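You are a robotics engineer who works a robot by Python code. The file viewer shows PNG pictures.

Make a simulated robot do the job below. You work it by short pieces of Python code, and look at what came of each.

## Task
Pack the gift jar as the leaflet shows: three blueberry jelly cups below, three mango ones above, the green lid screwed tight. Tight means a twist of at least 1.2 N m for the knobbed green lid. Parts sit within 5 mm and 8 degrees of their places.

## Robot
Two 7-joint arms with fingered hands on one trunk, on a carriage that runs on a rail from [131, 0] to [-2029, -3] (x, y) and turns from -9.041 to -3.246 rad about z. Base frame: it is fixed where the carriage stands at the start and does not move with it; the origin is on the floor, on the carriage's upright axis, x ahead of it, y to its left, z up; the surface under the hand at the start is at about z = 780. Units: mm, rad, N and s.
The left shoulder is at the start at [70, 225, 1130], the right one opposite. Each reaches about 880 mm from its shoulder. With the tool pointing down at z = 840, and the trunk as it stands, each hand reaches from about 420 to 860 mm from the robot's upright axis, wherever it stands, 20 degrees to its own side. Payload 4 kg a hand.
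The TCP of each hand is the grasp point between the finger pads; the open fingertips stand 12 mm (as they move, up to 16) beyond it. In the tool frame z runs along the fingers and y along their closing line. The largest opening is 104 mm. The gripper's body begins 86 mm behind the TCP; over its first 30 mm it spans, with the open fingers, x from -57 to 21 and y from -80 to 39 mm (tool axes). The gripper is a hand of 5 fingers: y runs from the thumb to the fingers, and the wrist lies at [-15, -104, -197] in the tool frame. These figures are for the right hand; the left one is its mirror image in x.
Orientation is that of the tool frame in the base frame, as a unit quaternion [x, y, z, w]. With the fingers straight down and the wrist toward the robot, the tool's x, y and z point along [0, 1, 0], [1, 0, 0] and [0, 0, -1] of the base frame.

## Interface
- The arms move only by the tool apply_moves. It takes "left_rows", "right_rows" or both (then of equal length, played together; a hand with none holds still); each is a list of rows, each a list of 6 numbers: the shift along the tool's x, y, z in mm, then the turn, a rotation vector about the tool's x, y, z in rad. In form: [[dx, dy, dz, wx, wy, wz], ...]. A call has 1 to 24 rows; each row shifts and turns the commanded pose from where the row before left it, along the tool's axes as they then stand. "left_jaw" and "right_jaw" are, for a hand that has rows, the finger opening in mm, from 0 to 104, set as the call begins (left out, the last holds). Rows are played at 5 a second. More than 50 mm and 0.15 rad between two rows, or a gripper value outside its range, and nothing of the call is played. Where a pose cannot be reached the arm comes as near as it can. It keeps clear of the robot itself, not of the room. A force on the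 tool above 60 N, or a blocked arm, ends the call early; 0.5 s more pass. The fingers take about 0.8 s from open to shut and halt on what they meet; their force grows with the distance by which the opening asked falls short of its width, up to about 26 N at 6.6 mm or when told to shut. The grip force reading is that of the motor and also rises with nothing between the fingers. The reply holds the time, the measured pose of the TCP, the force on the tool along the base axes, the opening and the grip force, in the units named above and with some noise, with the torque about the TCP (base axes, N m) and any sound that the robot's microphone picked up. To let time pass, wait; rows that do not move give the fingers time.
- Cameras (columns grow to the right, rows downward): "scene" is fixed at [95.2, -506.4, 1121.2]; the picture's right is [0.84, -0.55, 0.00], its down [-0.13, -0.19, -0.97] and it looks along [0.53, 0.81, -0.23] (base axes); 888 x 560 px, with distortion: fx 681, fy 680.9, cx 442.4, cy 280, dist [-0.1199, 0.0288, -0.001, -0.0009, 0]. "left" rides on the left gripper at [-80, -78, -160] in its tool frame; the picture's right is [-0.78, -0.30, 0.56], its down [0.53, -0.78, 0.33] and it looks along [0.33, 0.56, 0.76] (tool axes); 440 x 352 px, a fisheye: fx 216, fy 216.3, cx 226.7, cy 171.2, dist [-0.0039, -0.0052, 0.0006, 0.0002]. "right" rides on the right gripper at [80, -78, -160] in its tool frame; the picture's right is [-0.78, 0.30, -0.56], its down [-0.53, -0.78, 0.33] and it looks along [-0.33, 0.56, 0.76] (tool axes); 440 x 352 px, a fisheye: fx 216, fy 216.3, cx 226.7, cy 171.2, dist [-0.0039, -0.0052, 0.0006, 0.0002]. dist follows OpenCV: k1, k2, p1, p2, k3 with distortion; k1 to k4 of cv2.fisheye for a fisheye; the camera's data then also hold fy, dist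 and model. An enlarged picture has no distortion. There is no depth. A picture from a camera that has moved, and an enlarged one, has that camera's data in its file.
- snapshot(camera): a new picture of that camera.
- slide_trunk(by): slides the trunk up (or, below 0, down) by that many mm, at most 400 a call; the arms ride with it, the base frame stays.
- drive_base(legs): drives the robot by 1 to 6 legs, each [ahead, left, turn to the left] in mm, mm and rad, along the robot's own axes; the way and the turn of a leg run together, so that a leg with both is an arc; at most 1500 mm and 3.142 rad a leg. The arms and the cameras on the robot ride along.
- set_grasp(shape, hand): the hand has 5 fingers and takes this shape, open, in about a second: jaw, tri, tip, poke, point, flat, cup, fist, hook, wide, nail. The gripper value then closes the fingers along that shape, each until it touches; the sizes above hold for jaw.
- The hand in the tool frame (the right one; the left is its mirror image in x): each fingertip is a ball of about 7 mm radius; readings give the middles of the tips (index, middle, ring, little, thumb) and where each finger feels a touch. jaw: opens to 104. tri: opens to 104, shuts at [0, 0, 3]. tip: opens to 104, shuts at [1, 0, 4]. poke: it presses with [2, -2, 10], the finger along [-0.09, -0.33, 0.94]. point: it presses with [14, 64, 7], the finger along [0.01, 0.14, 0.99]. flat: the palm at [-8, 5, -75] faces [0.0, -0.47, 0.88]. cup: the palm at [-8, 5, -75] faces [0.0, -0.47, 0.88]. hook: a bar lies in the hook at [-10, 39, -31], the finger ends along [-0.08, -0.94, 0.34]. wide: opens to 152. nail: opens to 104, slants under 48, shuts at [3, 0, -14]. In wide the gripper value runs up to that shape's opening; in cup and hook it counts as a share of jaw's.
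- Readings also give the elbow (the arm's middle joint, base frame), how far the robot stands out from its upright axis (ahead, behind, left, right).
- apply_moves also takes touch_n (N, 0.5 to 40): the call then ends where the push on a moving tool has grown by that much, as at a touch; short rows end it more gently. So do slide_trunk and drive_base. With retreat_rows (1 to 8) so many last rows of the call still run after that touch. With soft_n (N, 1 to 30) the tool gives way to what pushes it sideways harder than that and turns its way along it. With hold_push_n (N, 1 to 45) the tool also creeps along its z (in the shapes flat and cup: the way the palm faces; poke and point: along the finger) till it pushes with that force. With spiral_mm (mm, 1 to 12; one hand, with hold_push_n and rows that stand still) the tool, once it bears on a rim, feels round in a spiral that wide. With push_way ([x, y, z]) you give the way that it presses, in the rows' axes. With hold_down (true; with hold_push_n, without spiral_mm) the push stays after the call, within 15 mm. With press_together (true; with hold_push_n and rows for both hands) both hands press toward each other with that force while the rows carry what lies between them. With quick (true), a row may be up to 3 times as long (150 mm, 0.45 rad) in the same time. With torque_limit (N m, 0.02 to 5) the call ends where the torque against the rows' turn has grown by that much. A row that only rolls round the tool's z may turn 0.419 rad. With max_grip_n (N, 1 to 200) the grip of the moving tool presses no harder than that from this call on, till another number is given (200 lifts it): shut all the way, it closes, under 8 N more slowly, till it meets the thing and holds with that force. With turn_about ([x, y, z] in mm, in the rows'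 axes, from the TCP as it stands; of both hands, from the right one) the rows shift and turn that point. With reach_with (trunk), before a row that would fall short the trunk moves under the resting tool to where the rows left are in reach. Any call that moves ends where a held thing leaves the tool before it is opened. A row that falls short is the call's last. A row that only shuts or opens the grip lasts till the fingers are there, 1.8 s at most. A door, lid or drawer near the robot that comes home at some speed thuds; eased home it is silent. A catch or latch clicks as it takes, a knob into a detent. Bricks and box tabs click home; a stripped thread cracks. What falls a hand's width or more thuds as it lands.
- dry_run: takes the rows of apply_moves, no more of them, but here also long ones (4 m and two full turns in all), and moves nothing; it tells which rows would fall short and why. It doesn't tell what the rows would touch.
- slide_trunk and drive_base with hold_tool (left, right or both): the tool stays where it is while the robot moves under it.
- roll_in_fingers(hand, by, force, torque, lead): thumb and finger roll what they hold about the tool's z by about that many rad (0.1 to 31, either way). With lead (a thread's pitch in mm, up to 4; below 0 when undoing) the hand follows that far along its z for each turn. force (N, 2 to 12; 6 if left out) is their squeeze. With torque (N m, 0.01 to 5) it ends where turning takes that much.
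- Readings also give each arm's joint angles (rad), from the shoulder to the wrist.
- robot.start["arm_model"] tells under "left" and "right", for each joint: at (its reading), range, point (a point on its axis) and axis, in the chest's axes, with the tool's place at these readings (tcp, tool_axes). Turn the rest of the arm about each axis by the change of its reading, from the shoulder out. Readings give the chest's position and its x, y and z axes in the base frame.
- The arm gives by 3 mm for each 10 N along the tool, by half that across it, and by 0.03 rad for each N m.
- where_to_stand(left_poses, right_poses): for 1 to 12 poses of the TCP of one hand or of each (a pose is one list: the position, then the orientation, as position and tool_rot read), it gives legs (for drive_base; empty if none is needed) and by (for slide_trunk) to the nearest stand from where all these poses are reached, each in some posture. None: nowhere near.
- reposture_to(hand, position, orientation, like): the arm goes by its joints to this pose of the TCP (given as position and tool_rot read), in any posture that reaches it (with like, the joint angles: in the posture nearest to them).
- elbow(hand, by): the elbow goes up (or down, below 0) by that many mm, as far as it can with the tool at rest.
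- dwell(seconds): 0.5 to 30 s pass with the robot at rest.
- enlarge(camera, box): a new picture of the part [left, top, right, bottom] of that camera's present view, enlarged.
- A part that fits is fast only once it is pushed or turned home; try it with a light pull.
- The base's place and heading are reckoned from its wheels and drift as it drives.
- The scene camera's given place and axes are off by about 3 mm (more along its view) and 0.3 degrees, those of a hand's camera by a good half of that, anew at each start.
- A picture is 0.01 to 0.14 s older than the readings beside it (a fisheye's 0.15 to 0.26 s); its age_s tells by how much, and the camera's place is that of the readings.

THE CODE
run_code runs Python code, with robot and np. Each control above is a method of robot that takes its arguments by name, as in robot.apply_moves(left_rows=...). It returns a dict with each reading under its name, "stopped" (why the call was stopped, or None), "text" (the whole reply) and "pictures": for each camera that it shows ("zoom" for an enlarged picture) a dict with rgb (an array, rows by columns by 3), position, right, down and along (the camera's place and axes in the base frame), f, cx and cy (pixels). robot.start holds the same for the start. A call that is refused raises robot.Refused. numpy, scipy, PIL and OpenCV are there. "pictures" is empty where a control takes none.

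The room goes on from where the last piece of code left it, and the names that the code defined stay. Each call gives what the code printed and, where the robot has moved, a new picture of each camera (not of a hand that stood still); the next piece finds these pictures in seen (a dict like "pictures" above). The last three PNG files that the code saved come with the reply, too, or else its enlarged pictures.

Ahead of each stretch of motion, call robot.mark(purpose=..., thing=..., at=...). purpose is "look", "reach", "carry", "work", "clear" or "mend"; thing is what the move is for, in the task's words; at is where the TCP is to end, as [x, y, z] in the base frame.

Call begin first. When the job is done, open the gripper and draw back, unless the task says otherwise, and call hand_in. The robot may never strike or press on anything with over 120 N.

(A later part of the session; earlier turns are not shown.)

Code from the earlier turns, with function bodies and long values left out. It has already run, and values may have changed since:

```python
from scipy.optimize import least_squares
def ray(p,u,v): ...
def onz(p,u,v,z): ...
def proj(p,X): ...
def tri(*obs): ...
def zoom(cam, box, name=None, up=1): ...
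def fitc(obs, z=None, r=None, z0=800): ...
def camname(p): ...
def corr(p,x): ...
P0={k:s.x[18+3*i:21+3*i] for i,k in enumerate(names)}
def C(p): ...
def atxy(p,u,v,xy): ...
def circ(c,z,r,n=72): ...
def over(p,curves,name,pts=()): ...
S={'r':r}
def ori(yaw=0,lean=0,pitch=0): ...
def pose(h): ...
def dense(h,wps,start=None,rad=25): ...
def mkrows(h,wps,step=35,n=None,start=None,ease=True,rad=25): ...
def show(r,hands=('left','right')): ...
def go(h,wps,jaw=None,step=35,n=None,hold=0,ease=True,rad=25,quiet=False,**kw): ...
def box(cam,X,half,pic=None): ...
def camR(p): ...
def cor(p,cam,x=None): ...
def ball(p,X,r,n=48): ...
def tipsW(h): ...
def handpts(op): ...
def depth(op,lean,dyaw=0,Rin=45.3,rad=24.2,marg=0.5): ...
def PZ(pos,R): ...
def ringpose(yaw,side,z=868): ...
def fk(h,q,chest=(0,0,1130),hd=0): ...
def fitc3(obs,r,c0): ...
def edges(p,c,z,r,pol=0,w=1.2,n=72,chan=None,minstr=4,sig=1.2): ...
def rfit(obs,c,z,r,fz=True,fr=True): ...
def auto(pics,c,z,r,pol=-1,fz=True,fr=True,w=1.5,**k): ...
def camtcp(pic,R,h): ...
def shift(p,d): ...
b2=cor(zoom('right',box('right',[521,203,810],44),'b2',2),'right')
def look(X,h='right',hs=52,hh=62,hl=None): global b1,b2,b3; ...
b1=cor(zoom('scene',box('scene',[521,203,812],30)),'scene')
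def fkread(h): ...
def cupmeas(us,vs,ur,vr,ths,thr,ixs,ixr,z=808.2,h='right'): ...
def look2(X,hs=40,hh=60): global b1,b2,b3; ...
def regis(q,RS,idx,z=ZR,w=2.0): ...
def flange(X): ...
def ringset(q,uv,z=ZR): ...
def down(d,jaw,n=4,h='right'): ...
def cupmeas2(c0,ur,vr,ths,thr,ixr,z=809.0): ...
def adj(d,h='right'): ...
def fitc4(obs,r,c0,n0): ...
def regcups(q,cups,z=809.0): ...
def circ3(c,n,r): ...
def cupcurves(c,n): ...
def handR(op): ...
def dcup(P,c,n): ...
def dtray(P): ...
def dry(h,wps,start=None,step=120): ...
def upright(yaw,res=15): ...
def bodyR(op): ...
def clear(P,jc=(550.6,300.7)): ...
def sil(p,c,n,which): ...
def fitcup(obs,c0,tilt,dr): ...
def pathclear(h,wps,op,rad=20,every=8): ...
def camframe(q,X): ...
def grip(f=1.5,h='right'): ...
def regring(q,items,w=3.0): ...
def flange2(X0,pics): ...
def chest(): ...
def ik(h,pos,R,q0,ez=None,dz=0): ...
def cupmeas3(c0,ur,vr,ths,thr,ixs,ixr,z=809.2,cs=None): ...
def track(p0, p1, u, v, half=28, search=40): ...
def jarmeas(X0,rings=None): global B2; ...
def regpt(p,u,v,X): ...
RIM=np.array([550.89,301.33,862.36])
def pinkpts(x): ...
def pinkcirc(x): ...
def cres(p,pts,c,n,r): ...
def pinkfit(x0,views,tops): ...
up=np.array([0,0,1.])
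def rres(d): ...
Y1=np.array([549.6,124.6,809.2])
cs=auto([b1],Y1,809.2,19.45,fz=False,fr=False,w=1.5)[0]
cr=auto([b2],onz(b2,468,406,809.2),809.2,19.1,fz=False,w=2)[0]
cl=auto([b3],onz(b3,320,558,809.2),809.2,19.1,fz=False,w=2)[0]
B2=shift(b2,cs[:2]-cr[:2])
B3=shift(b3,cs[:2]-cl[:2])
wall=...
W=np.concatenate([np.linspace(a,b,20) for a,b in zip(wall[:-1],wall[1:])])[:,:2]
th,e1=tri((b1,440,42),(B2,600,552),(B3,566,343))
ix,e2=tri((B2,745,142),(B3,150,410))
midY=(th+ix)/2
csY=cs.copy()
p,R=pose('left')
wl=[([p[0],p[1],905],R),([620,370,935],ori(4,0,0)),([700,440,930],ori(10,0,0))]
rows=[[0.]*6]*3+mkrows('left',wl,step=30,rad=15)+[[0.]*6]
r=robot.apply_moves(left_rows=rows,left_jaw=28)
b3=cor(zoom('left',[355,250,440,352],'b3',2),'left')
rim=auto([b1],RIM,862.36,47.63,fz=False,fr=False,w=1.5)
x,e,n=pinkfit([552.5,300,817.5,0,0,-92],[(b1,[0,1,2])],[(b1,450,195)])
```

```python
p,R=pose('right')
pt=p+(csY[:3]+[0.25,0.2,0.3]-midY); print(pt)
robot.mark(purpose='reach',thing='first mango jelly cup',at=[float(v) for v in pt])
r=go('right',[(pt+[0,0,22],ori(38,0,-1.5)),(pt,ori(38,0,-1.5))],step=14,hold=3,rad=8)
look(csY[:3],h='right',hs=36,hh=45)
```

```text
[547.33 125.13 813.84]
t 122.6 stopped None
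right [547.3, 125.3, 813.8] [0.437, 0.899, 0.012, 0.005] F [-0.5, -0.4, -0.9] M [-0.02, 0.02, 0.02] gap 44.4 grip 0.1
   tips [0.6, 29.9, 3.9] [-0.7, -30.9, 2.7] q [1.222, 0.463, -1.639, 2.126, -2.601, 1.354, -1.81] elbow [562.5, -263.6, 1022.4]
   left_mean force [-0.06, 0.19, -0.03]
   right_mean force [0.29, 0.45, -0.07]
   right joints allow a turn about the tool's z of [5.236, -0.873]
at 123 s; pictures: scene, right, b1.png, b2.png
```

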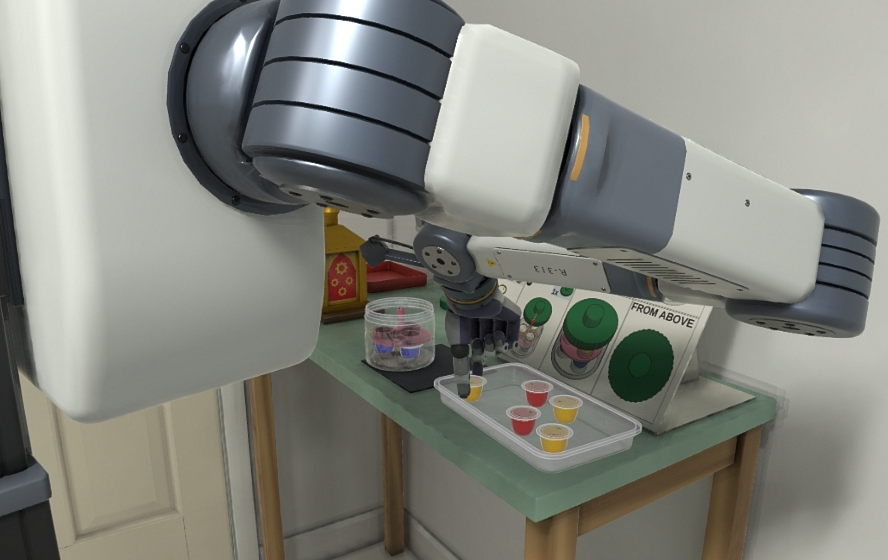

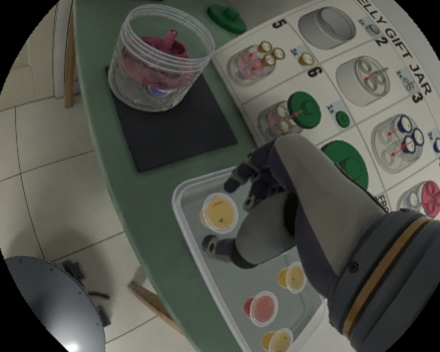

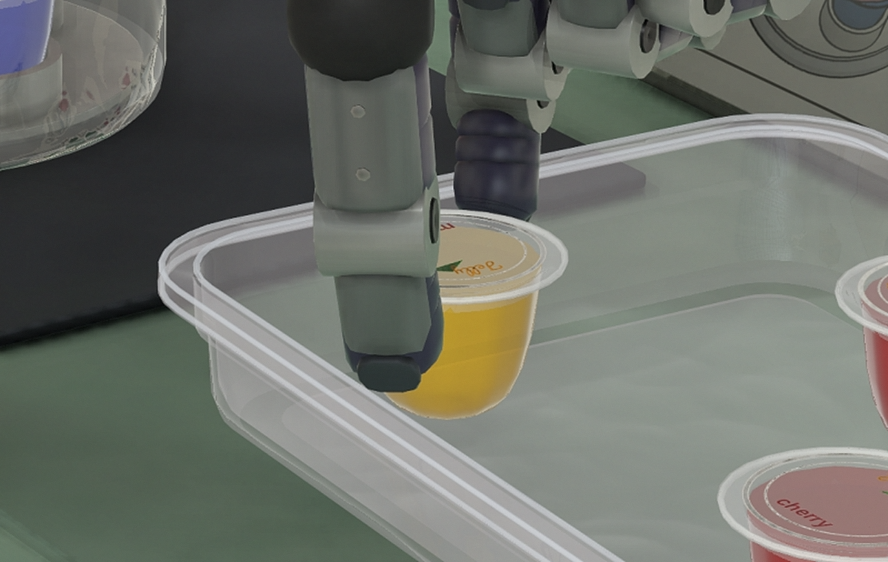

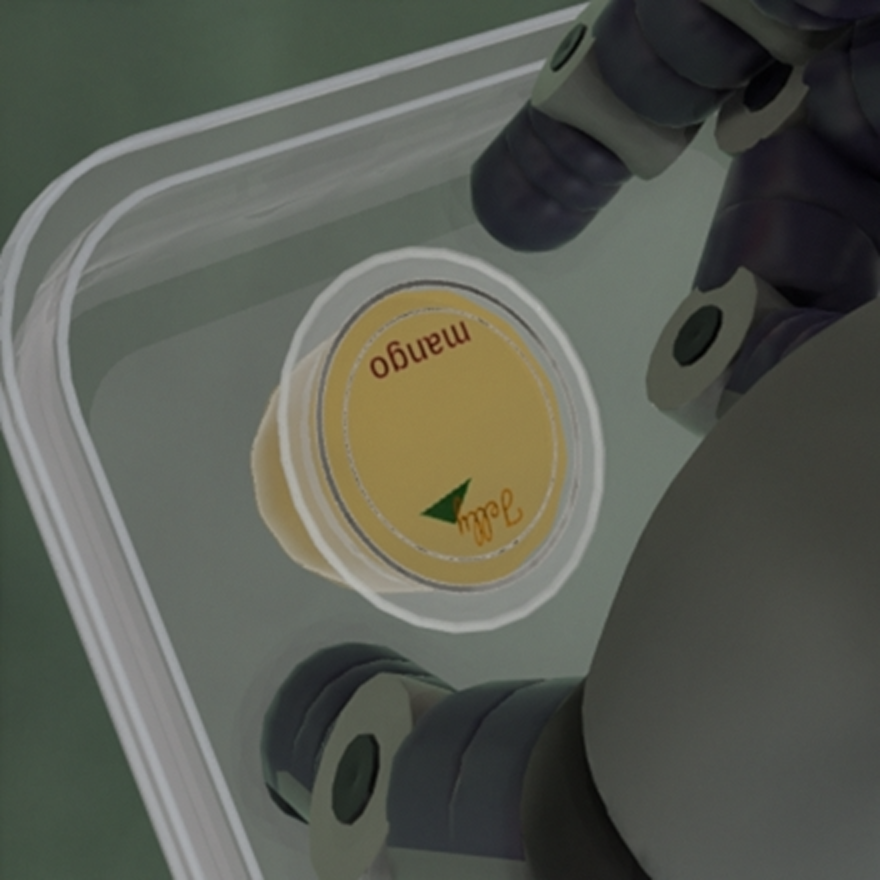

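```python
cs,mid,off=cupmeas3(csY,440,438,(393,335),(352,735),(497,187),(533,190),cs=csY); print(off)
cr=auto([b2],onz(b2,440,438,809.2),809.2,19.1,fz=False,w=2)[0]; B2=shift(b2,cs[:2]-cr[:2])
th,e1=tri((b1,393,335),(B2,352,735)); ix,e2=tri((b1,497,187),(B2,533,190))
for q,nm in((b1,'o1'),(B2,'o2')): over(q,[ball(q,th,7),ball(q,ix,7),circ(cs,809.2,19.3)],nm,[mid])
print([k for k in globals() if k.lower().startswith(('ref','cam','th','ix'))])
```

```text
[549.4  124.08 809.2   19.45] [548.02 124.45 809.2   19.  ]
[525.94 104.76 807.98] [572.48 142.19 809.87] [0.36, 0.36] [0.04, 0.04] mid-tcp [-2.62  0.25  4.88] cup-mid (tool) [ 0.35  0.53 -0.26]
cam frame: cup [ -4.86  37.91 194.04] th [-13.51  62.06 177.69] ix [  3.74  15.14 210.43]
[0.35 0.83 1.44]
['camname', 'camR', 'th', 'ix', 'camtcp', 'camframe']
at 123 s; pictures: o1.png, o2.png
```

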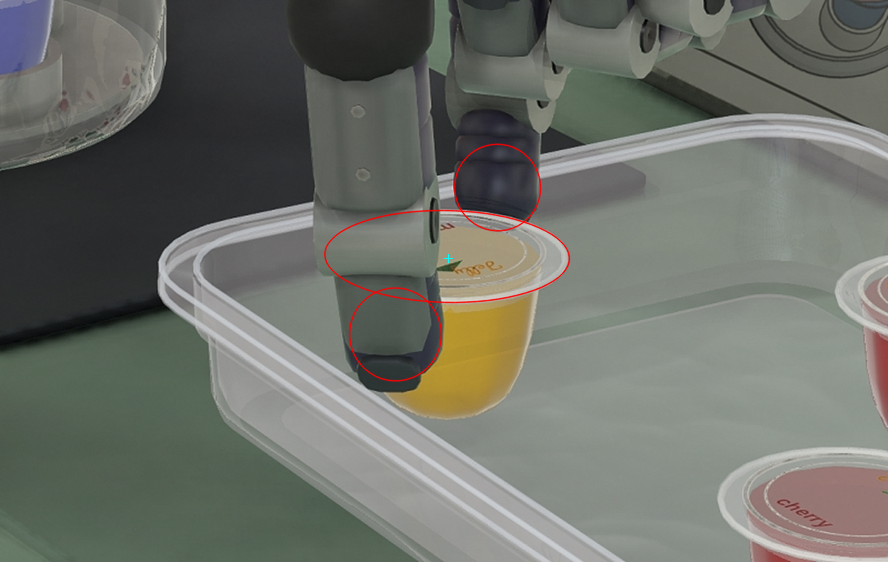

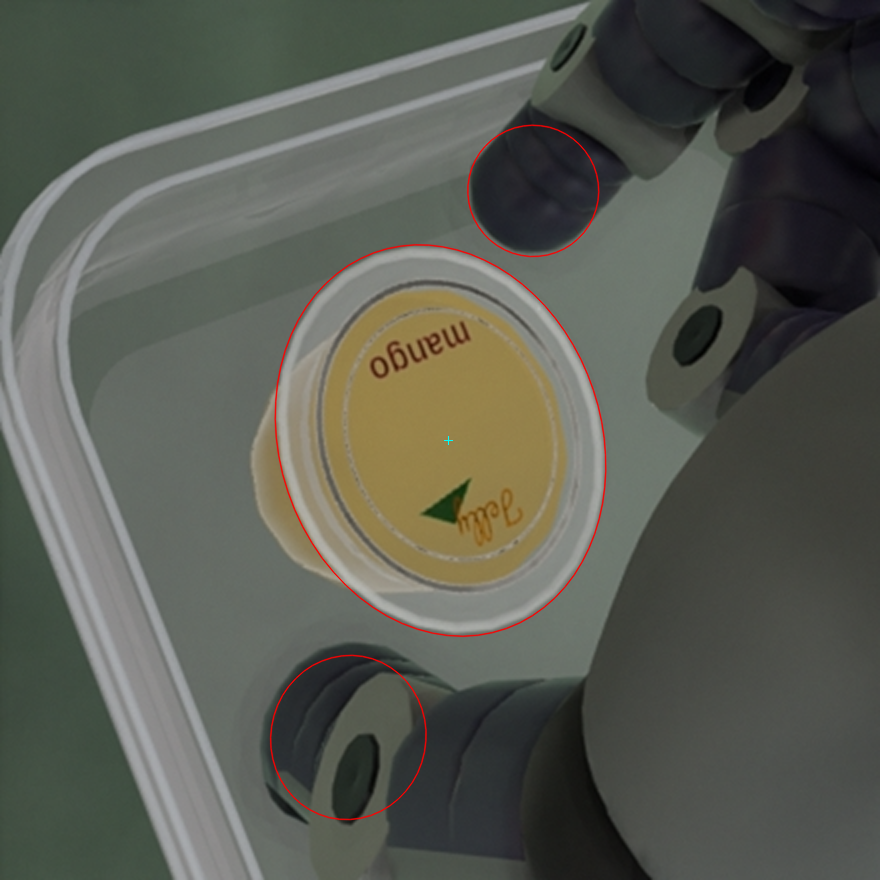

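```python
p0=b1; pq=b2
r=adj([0.15,0.7,1.4])
look(csY[:3],h='right',hs=36,hh=45)
print(track(p0,b1,390,350),track(p0,b1,360,140),track(p0,b1,497,150))
cr=auto([b2],onz(b2,440,438,809.2),809.2,19.1,fz=False,w=2)[0]; print(camframe(b2,cr[:3]))
```

```text
t 123.3 stopped None
right [548.3, 125.2, 812.6] [0.437, 0.9, 0.011, 0.004] F [0.4, 0.2, 0.1] M [-0.04, 0.04, 0.0] gap 44.4 grip 0.0
   tips [0.6, 29.9, 3.9] [-0.7, -30.9, 2.7] q [1.222, 0.461, -1.639, 2.121, -2.602, 1.351, -1.81] elbow [561.8, -263.5, 1021.5]
   left_mean force [-0.28, 0.22, 0.08]
   right_mean force [0.28, -0.01, -0.03]
   right joints allow a turn about the tool's z of [5.236, -0.873]
(array([-1.11,  3.53]), array([389.92, 350.17]), 0.9895366430282593) (array([-1.03,  3.71]), array([359.92, 140.18]), 0.9216165542602539) (array([-1.2 ,  3.89]), array([496.93, 150.17]), 0.965031087398529)
[ -3.81  38.45 193.96]
at 123 s; pictures: scene, b1.png, b2.png
```

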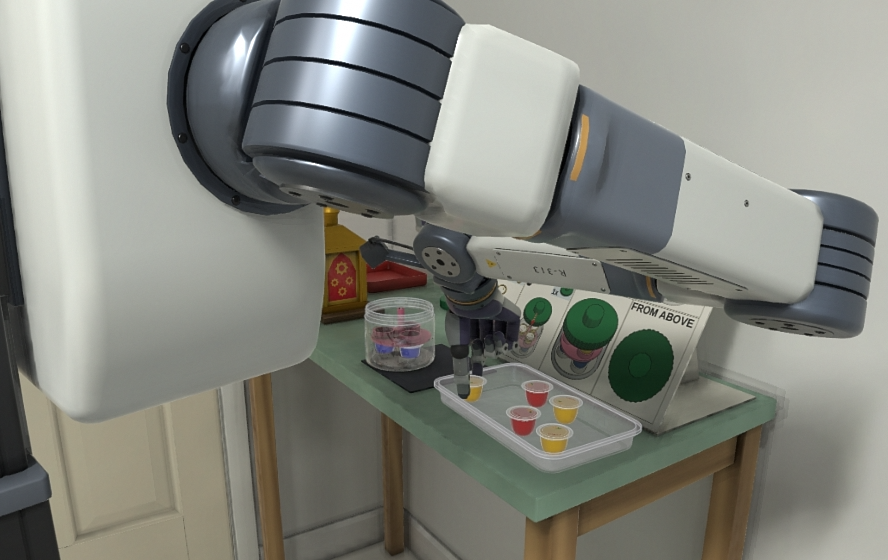

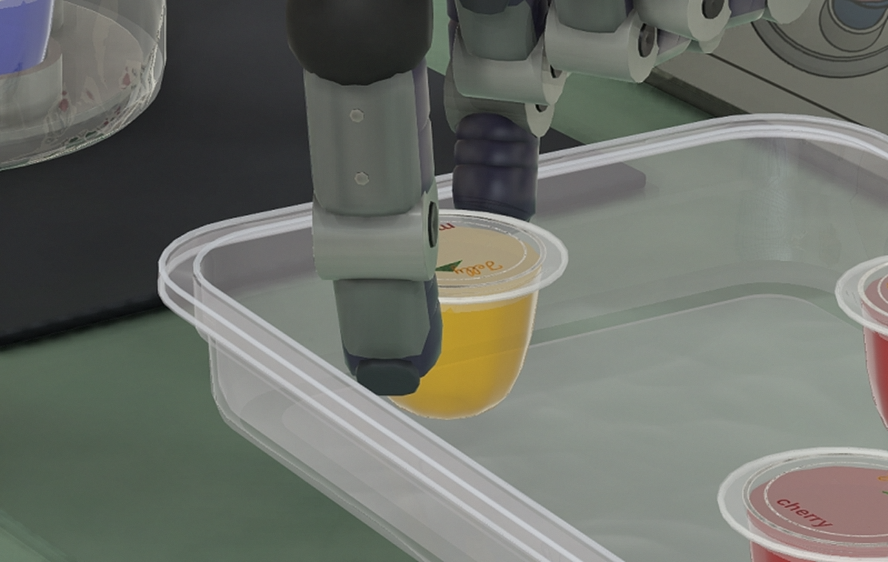

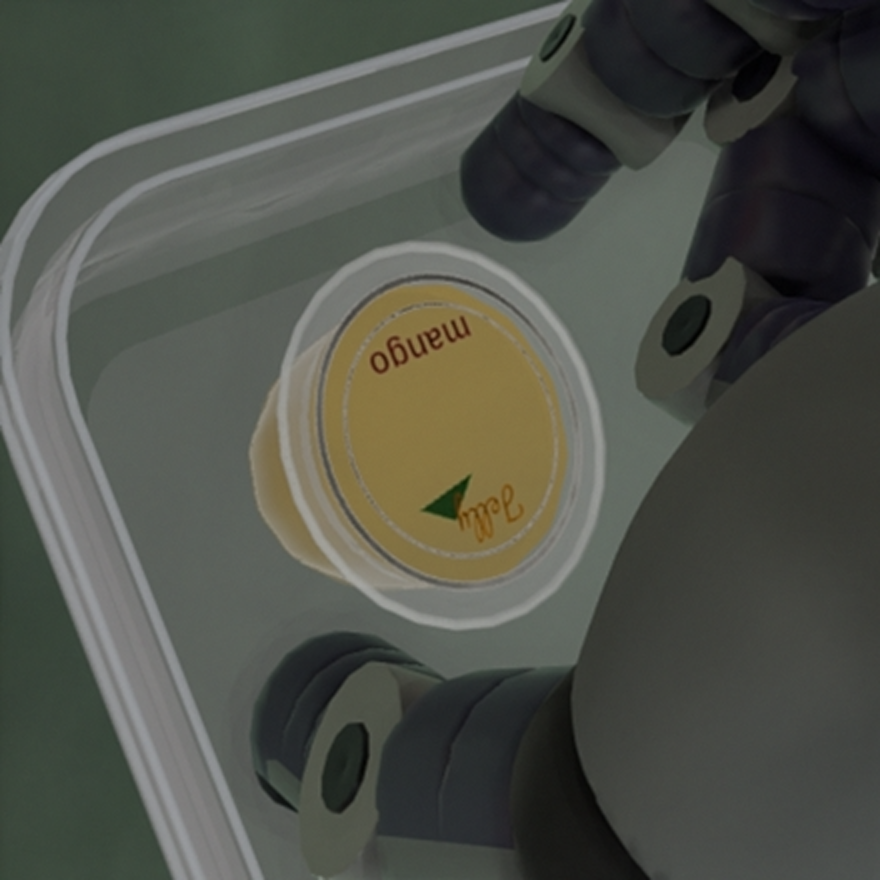

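```python
dt=track(pq,b2,350,770); di=track(pq,b2,550,170); print(dt,di)
def tipsh(p): return np.array([ray(p,352,735)]),None
ut=np.array([347,730])+dt[1]+dt[0]-[350,770]; ui=np.array([531,189])+di[1]+di[0]-[550,170]; print(ut,ui)
cs,mid,off=cupmeas3(csY,440,435,(391.9,338.6),ut,(495.8,190.9),ui,cs=csY); print(off)
```

```text
(array([-4.85, -4.74]), array([344.33, 764.12]), 0.9969584941864014) (array([-4.73, -4.4 ]), array([544.19, 164.22]), 0.9621061086654663)
[336.49 719.38] [520.46 178.81]
[549.4  124.08 809.2   19.45] [548.37 124.9  809.2   19.14]
[526.13 105.99 806.64] [572.84 143.36 808.54] [0.1, 0.1] [0.25, 0.25] mid-tcp [-1.16  0.49  5.02] cup-mid (tool) [-0.41 -0.4  -1.62]
cam frame: cup [ -3.81  38.45 193.96] th [-13.64  61.92 178.87] ix [  3.8   15.02 211.69]
[-0.41 -0.1   0.08]
at 123 s; pictures: none, as the robot has not moved
```

```python
r=grip()
look(csY[:3],h='right',hs=36,hh=45)
```

```text
t 124.8 stopped None
right [548.3, 125.0, 812.6] [0.438, 0.899, 0.012, 0.004] F [-0.4, 0.4, -0.4] M [0.0, 0.02, -0.01] gap 33.5 grip 0.8
   tips [0.0, 24.7, 4.5] [-0.1, -25.3, 3.2] q [1.222, 0.461, -1.639, 2.121, -2.602, 1.351, -1.81] elbow [561.8, -263.5, 1021.5]
   left_mean force [-0.05, -0.04, 0.15]
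   right_mean force [-0.08, 0.0, 0.05]
   right_touch [[0.2, 18.1, 3.6], None, None, None, [-0.1, -19.2, 3.0]]
   right joints allow a turn about the tool's z of [5.236, -0.873]
at 125 s; pictures: scene, right, b1.png, b2.png
```

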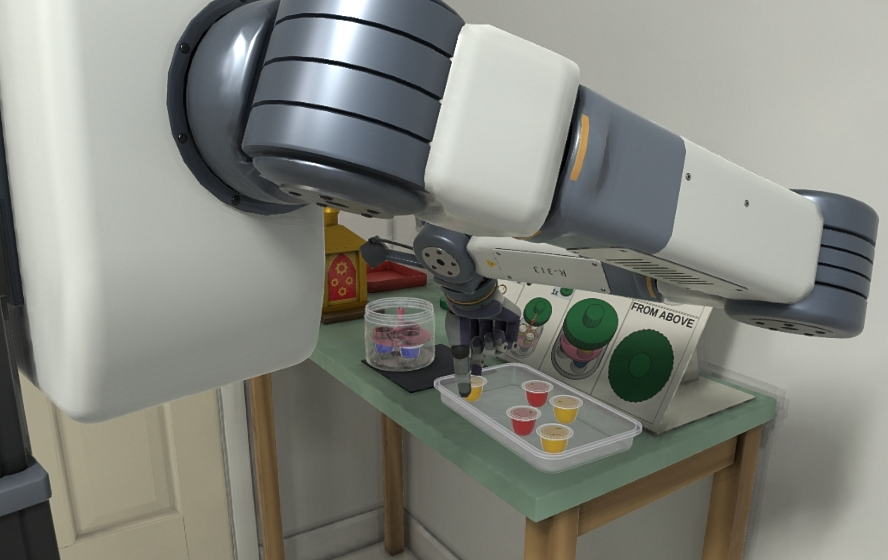

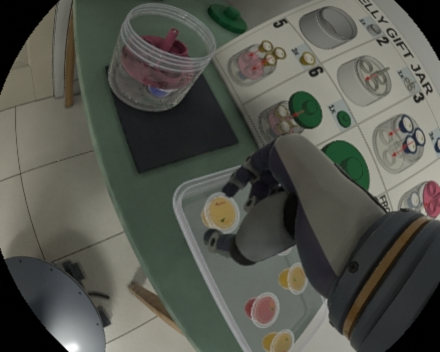

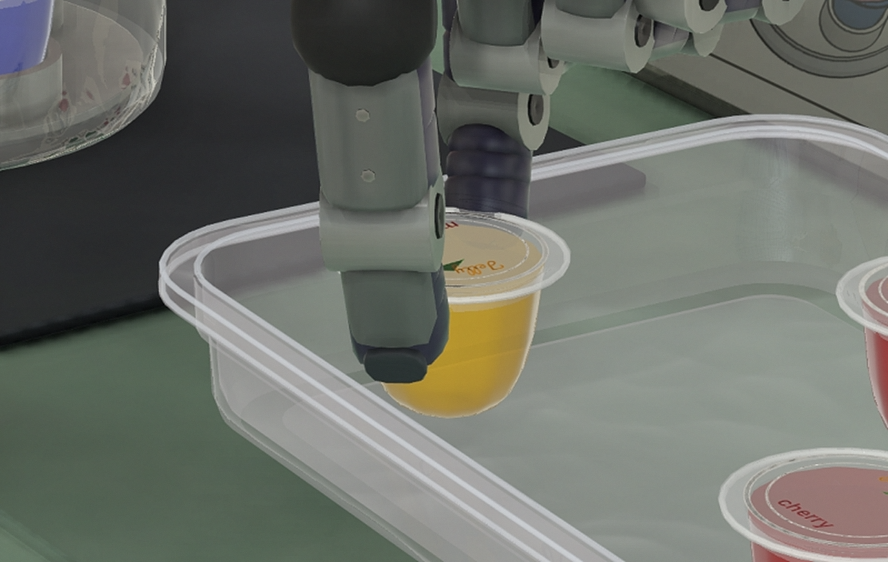

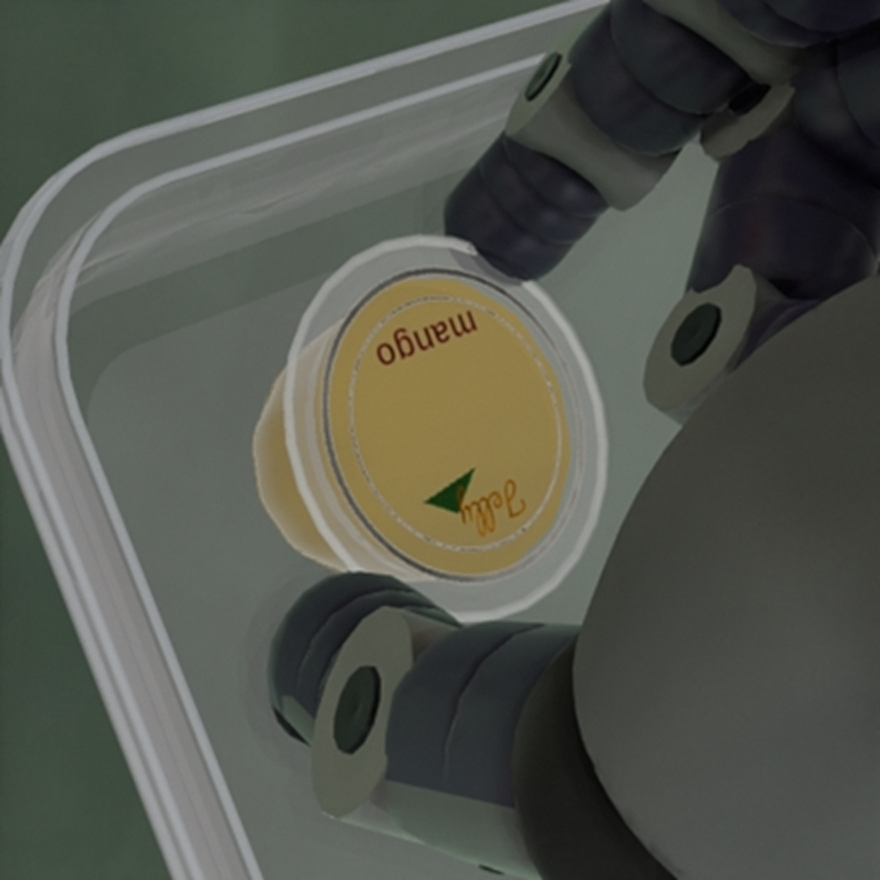

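```python
def carry(wps,thing,step=26):
    p,R=pose('right')
    t=dry('right',wps); print(pathclear('right',wps,36))
    assert 'every row is in reach' in t
    robot.mark(purpose='carry',thing=thing,at=[float(v) for v in wps[-1][0]])
    rows=[[0,0,-2,0,0,0],[0,0,-5,0,0,0]]+mkrows('right',wps,step=step,start=(p+R.apply([0,0,-7]),R),rad=18)+[[0.]*6]*3
    assert len(rows)<=24,len(rows)
    r=robot.apply_moves(right_rows=rows); S['r']=r; show(r,('right',))
    look([552,301,858],hs=45,hh=70)
p,R=pose('right')
T=np.array([527.7,312.9,879.])
wps=[([p[0],p[1],855],ori(38,0,-1.5)),([538,215,912],ori(48,0,-1.5)),([T[0],T[1],915],ori(61,0,-1.5)),(T,ori(61,0,-1.5))]
carry(wps,'first mango jelly cup')
```

```text
4 rows: every row is in reach
right 
{'jar': (6.0, 0.99), 'table': (18.1, 0.0), 'tray': (0.0, 0.0), 'leaflet': (92.8, 0.0)}
t 128.3 stopped None
right [527.5, 312.0, 879.1] [0.252, 0.968, 0.012, 0.003] F [-0.3, -0.3, -1.1] M [0.01, 0.03, 0.0] gap 32.9 grip 1.3
   tips [0.0, 24.7, 4.5] [-0.1, -25.3, 3.2] q [1.372, -0.009, -1.538, 1.634, -2.279, 1.171, -2.234] elbow [560.3, -98.9, 1061.1]
   left_mean force [-0.14, -0.31, -0.05]
   right_mean force [-0.19, 0.45, 0.21]
   right_touch [[-0.3, 18.3, 4.3], None, None, None, [0.0, -19.2, 3.1]]
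   right joints allow a turn about the tool's z of [1.222, -0.524]
at 128 s; pictures: scene, right, b1.png, b2.png
```

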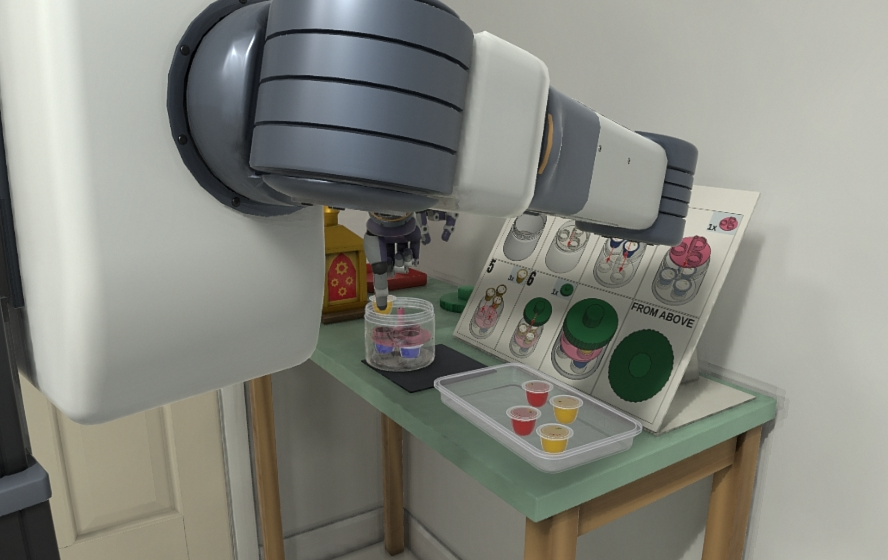

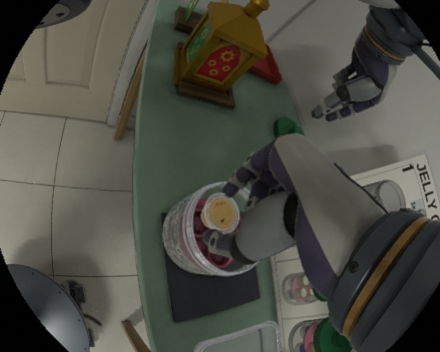

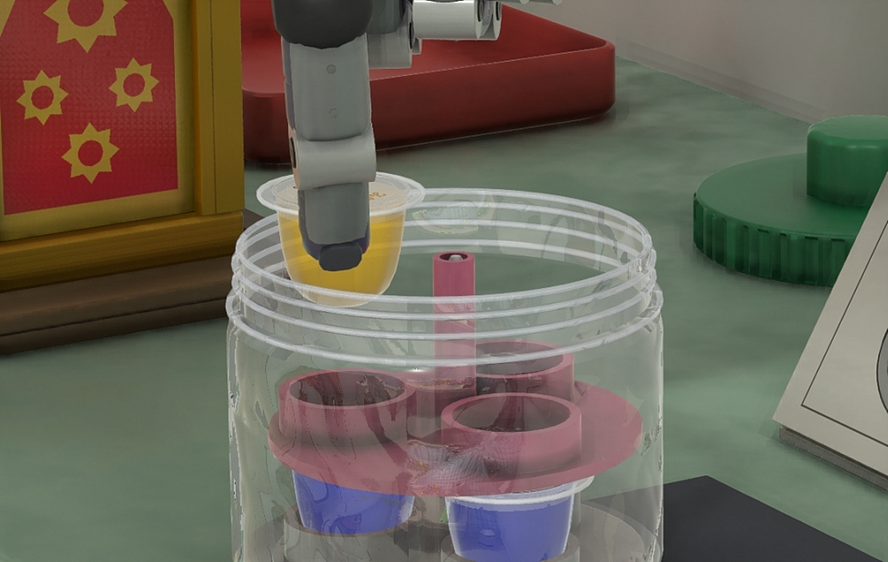

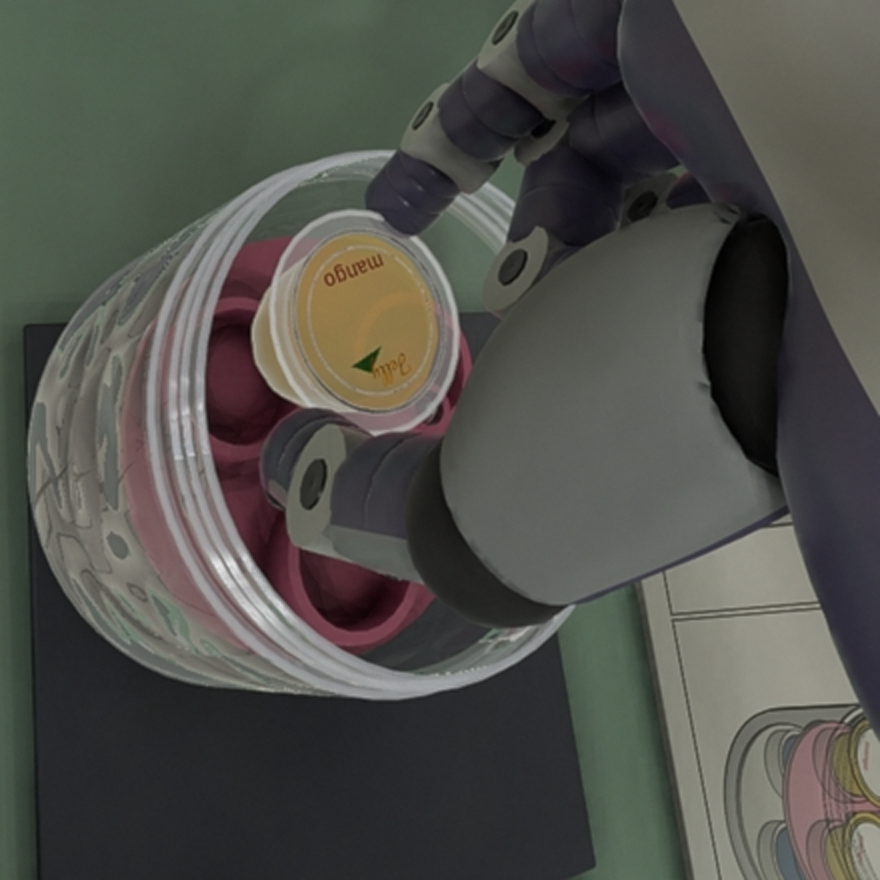

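```python
b3=cor(zoom('left',[355,250,440,352],'b3',2),'left')
def regfit(q,circs,pts=(),d0=(0,0,0),wz=.3):
    def res(d):
        qq=shift(q,d); o=[wz*d[2]]
        for P,c,r in circs: o+=cres(qq,P,np.array(c,float),up,r)
        for (u,v),X,w_ in pts:
            oo,dd=ray(qq,u,v); w=X-oo; o+=list(w_*(w-dd*(w@dd)))
        return o
    s=least_squares(res,d0); print('reg',s.x,'rms',np.sqrt(np.mean(s.fun**2)).round(2)); return shift(q,s.x)
B2=regfit(b2,[([(206,385),(213,470),(245,545),(300,620),(370,663),(430,670),(220,300),(255,235),(300,188)],RIM,45.6),([(340,157),(385,150),(300,172),(490,186),(510,198)],RIM,47.65)],[((24,325),P0['m1'],.4),((595,866),P0['m4'],.4)])
X0,e=tri((b1,341,194),(B2,365,320)); f=flange2(X0,[b1,B2])
over(B2,[circ(f,f[2],19.35),circ(RIM,RIM[2],45.6),circ(RIM,RIM[2],47.65)],'o2')
```

```text
reg [2.29 0.29 1.09] rms 0.42
flange [531.14 313.57 874.11  19.35] (array([531.01, 313.56, 874.27]), array([-0.08, -1.57]), 0.23)
at 128 s; pictures: b3.png, o2.png
```

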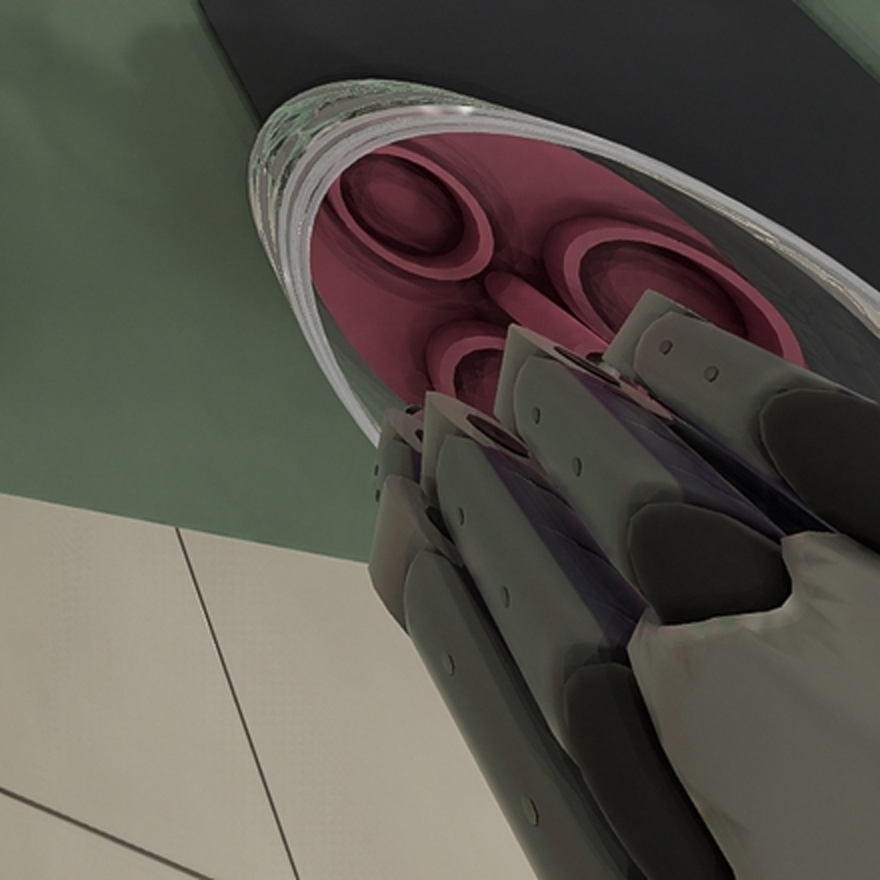

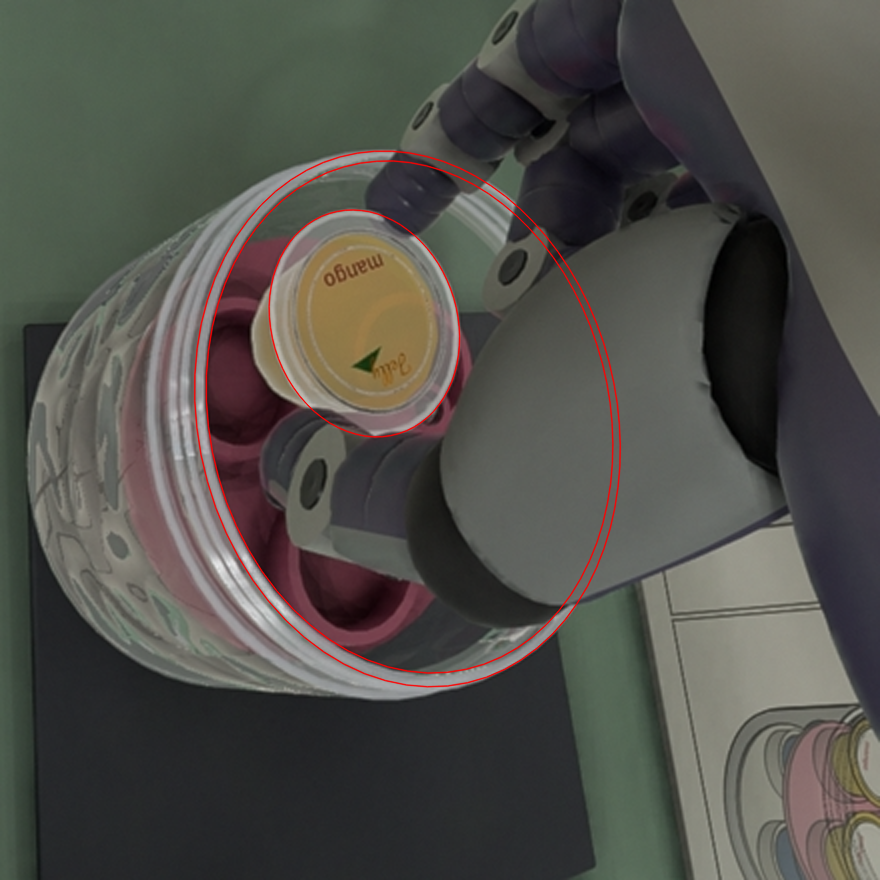

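```python
print(onz(b1,454,257,858.3), onz(B2,432,414,858.3), tri((b1,454,257),(B2,432,414)))
x,e,n=pinkfit([552.3,300,816.7,0,0,-89],[(b1,[0,1,2]),(B2,[0,1])],[]); print(x,e,n,pinkpts(x)[:2])
over(B2,pinkcirc(x)+[circ(f,f[2],19.35)],'o2')
over(b1,pinkcirc(x)+[circ(f,f[2],19.35),circ(RIM,RIM[2],47.65)],'o1')
```

```text
[553.91 302.35 858.3 ] [553.59 298.48 858.3 ] (array([552.03, 298.42, 859.76]), [0.38, 0.38])
[552.12 299.71 816.88  -0.2    0.18 -89.16] 0.16144687804638755 [72, 72, 53, 34, 39] (array([[552.52, 274.9 , 828.47],
       [530.45, 311.86, 828.41],
       [573.49, 312.49, 828.27]]), array([552.24, 299.85, 858.48]))
at 128 s; pictures: o2.png, o1.png
```

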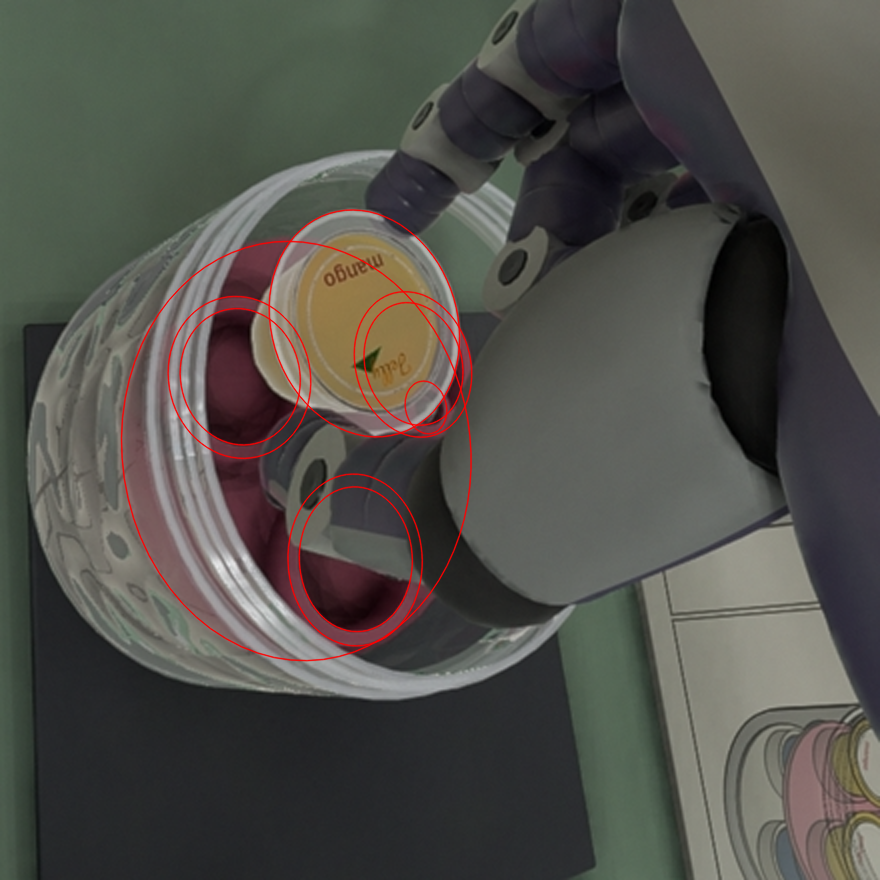

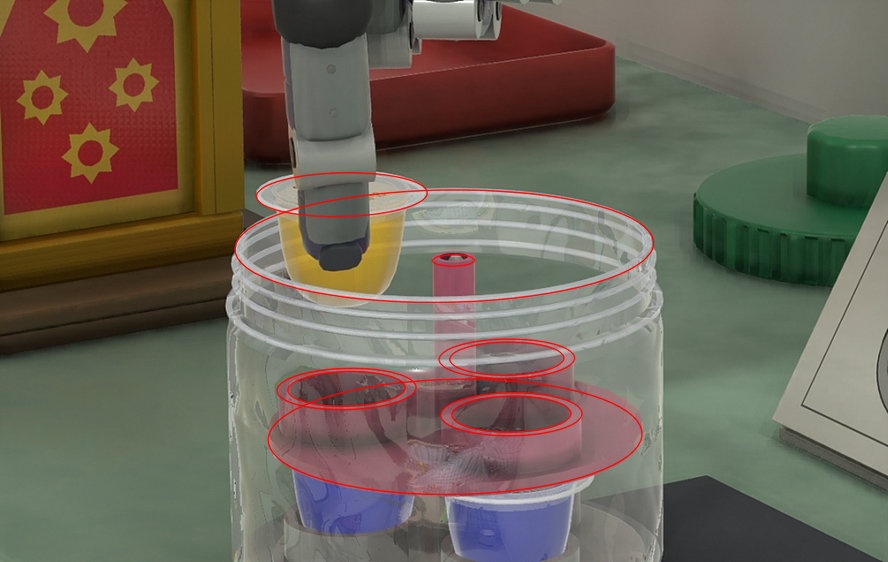

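```python
PK=x.copy()
def lower(d,n=3):
    p,R=pose('right'); d=np.array(d,float)
    w=np.array([.45,.35,.2]); wl=np.array([.7,.3,0])
    rows=[[float(v) for v in R.inv().apply([d[0]*a,d[1]*a,d[2]*b])]+[0,0,0] for a,b in zip(wl,w)]+[[0.]*6]*3
    r=robot.apply_moves(right_rows=rows,touch_n=2.0); S['r']=r; show(r,('right',))
    look([552,301,858],hs=45,hh=70)
lower([-1.7,-1.1,-8.7])
```

```text
t 129.7 stopped None
right [526.1, 312.9, 870.9] [0.249, 0.969, 0.011, 0.002] F [0.7, -0.4, 0.0] M [0.01, 0.03, -0.02] gap 32.9 grip 1.3
   tips [0.0, 24.7, 4.5] [-0.1, -25.3, 3.2] q [1.358, -0.007, -1.552, 1.634, -2.292, 1.155, -2.236] elbow [565.6, -101.7, 1059.6]
   left_mean force [0.25, 0.02, -0.18]
   right_mean force [0.33, -0.38, -0.19]
   right_touch [[-0.3, 17.9, 3.6], None, None, None, [0.4, -19.2, 3.4]]
   right joints allow a turn about the tool's z of [1.222, -0.524]
at 130 s; pictures: scene, right, b1.png, b2.png
```

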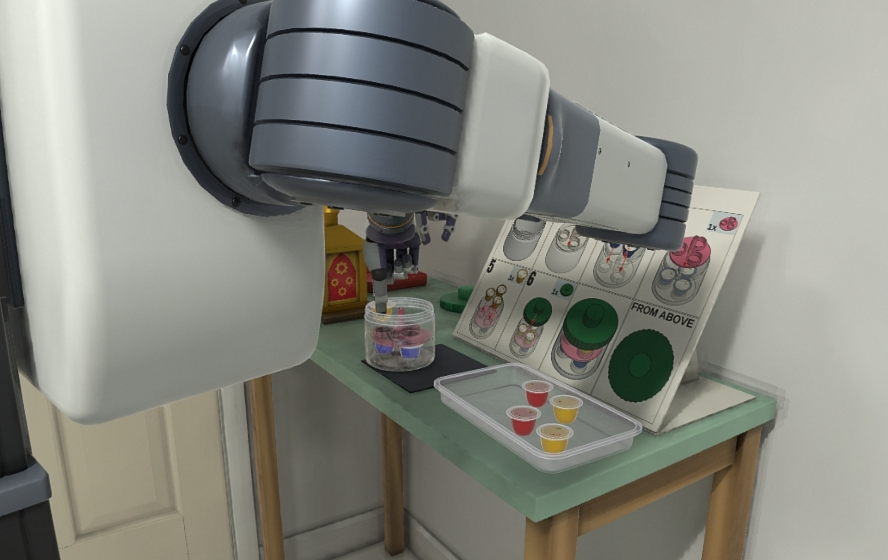

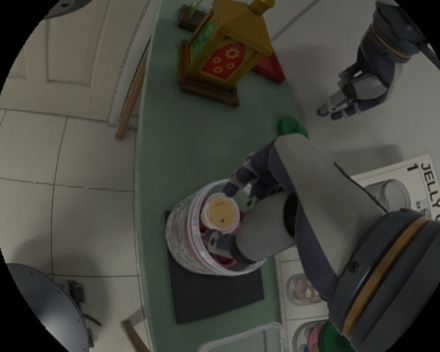

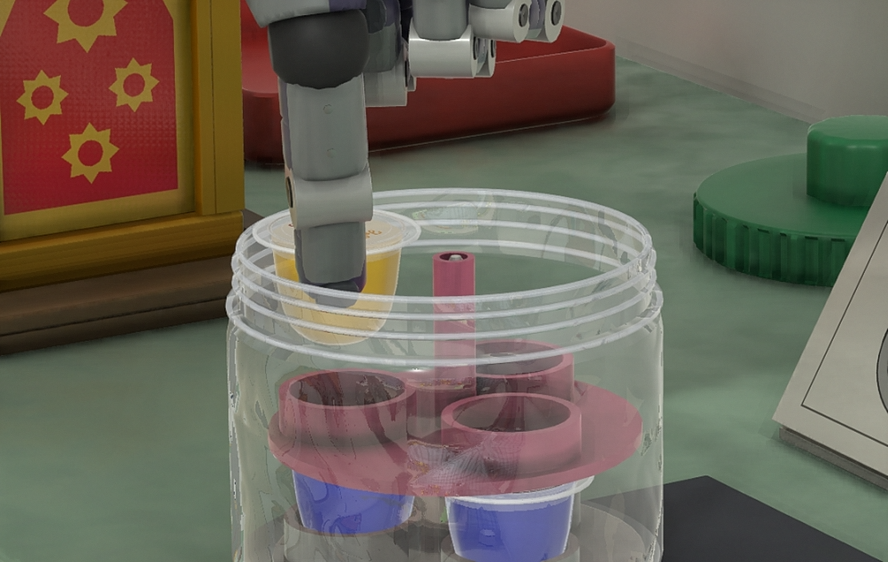

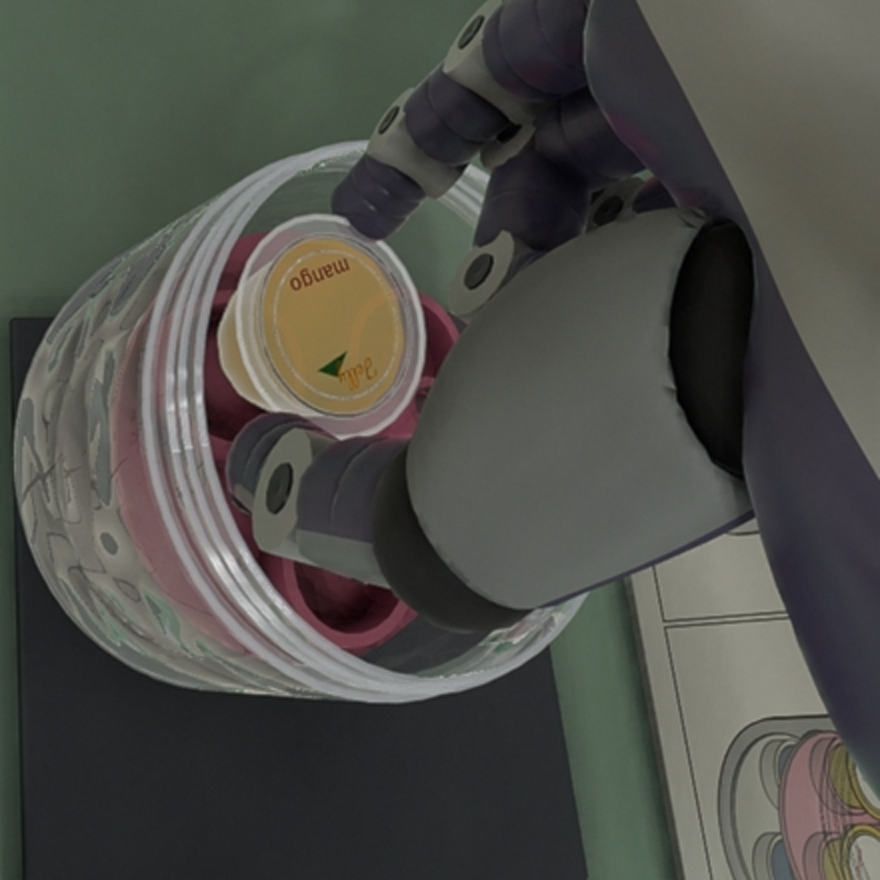

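```python
B2=regfit(b2,[([(203,385),(210,470),(243,548),(298,622),(370,668),(430,675),(220,290),(252,225),(295,183)],RIM,45.6),([(340,143),(295,155)],RIM,47.65)],[((11,318),P0['m1'],.4)],d0=(2,0,1))
X0,e=tri((b1,337,233),(B2,329,326)); f=flange2(X0,[b1,B2])
d=f[:2]-pinkpts(PK)[0][1][:2]; print(d,np.linalg.norm(f[:2]-RIM[:2]),np.linalg.norm(f[:2]-PK[:2]))
def release(thing,jaw=40):
    p,R=pose('right'); robot.mark(purpose='clear',thing=thing,at=[float(v) for v in p])
    r=robot.apply_moves(right_rows=[[0]*6]*4,right_jaw=jaw); S['r']=r; show(r,('right',))
    look([552,301,848],hs=45,hh=70)
if np.linalg.norm(d)<2.3: release('first mango jelly cup')
```

```text
reg [ 3.67  0.86 -1.09] rms 0.66
flange [529.91 313.36 865.27  19.35] (array([529.78, 313.46, 865.39]), array([ 0.1 , -0.79]), 0.29)
[-0.54  1.5 ] 24.182217047155646 26.064396075634136
t 131.3 stopped None
right [526.1, 313.0, 871.0] [0.249, 0.969, 0.011, 0.002] F [-0.4, 0.0, -0.3] M [0.01, -0.01, 0.0] gap 40.2 grip 0.2
   tips [0.2, 26.7, 4.2] [0.4, -29.4, 2.4] q [1.36, -0.007, -1.552, 1.634, -2.292, 1.155, -2.236] elbow [565.6, -101.7, 1059.6]
   left_mean force [0.22, 0.03, 0.04]
   right_mean force [0.18, -0.04, 0.0]
   right_touch [None, None, None, None, [3.3, -37.9, 5.7]]
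   right joints allow a turn about the tool's z of [1.222, -0.524]
at 131 s; pictures: scene, right, b1.png, b2.png
```

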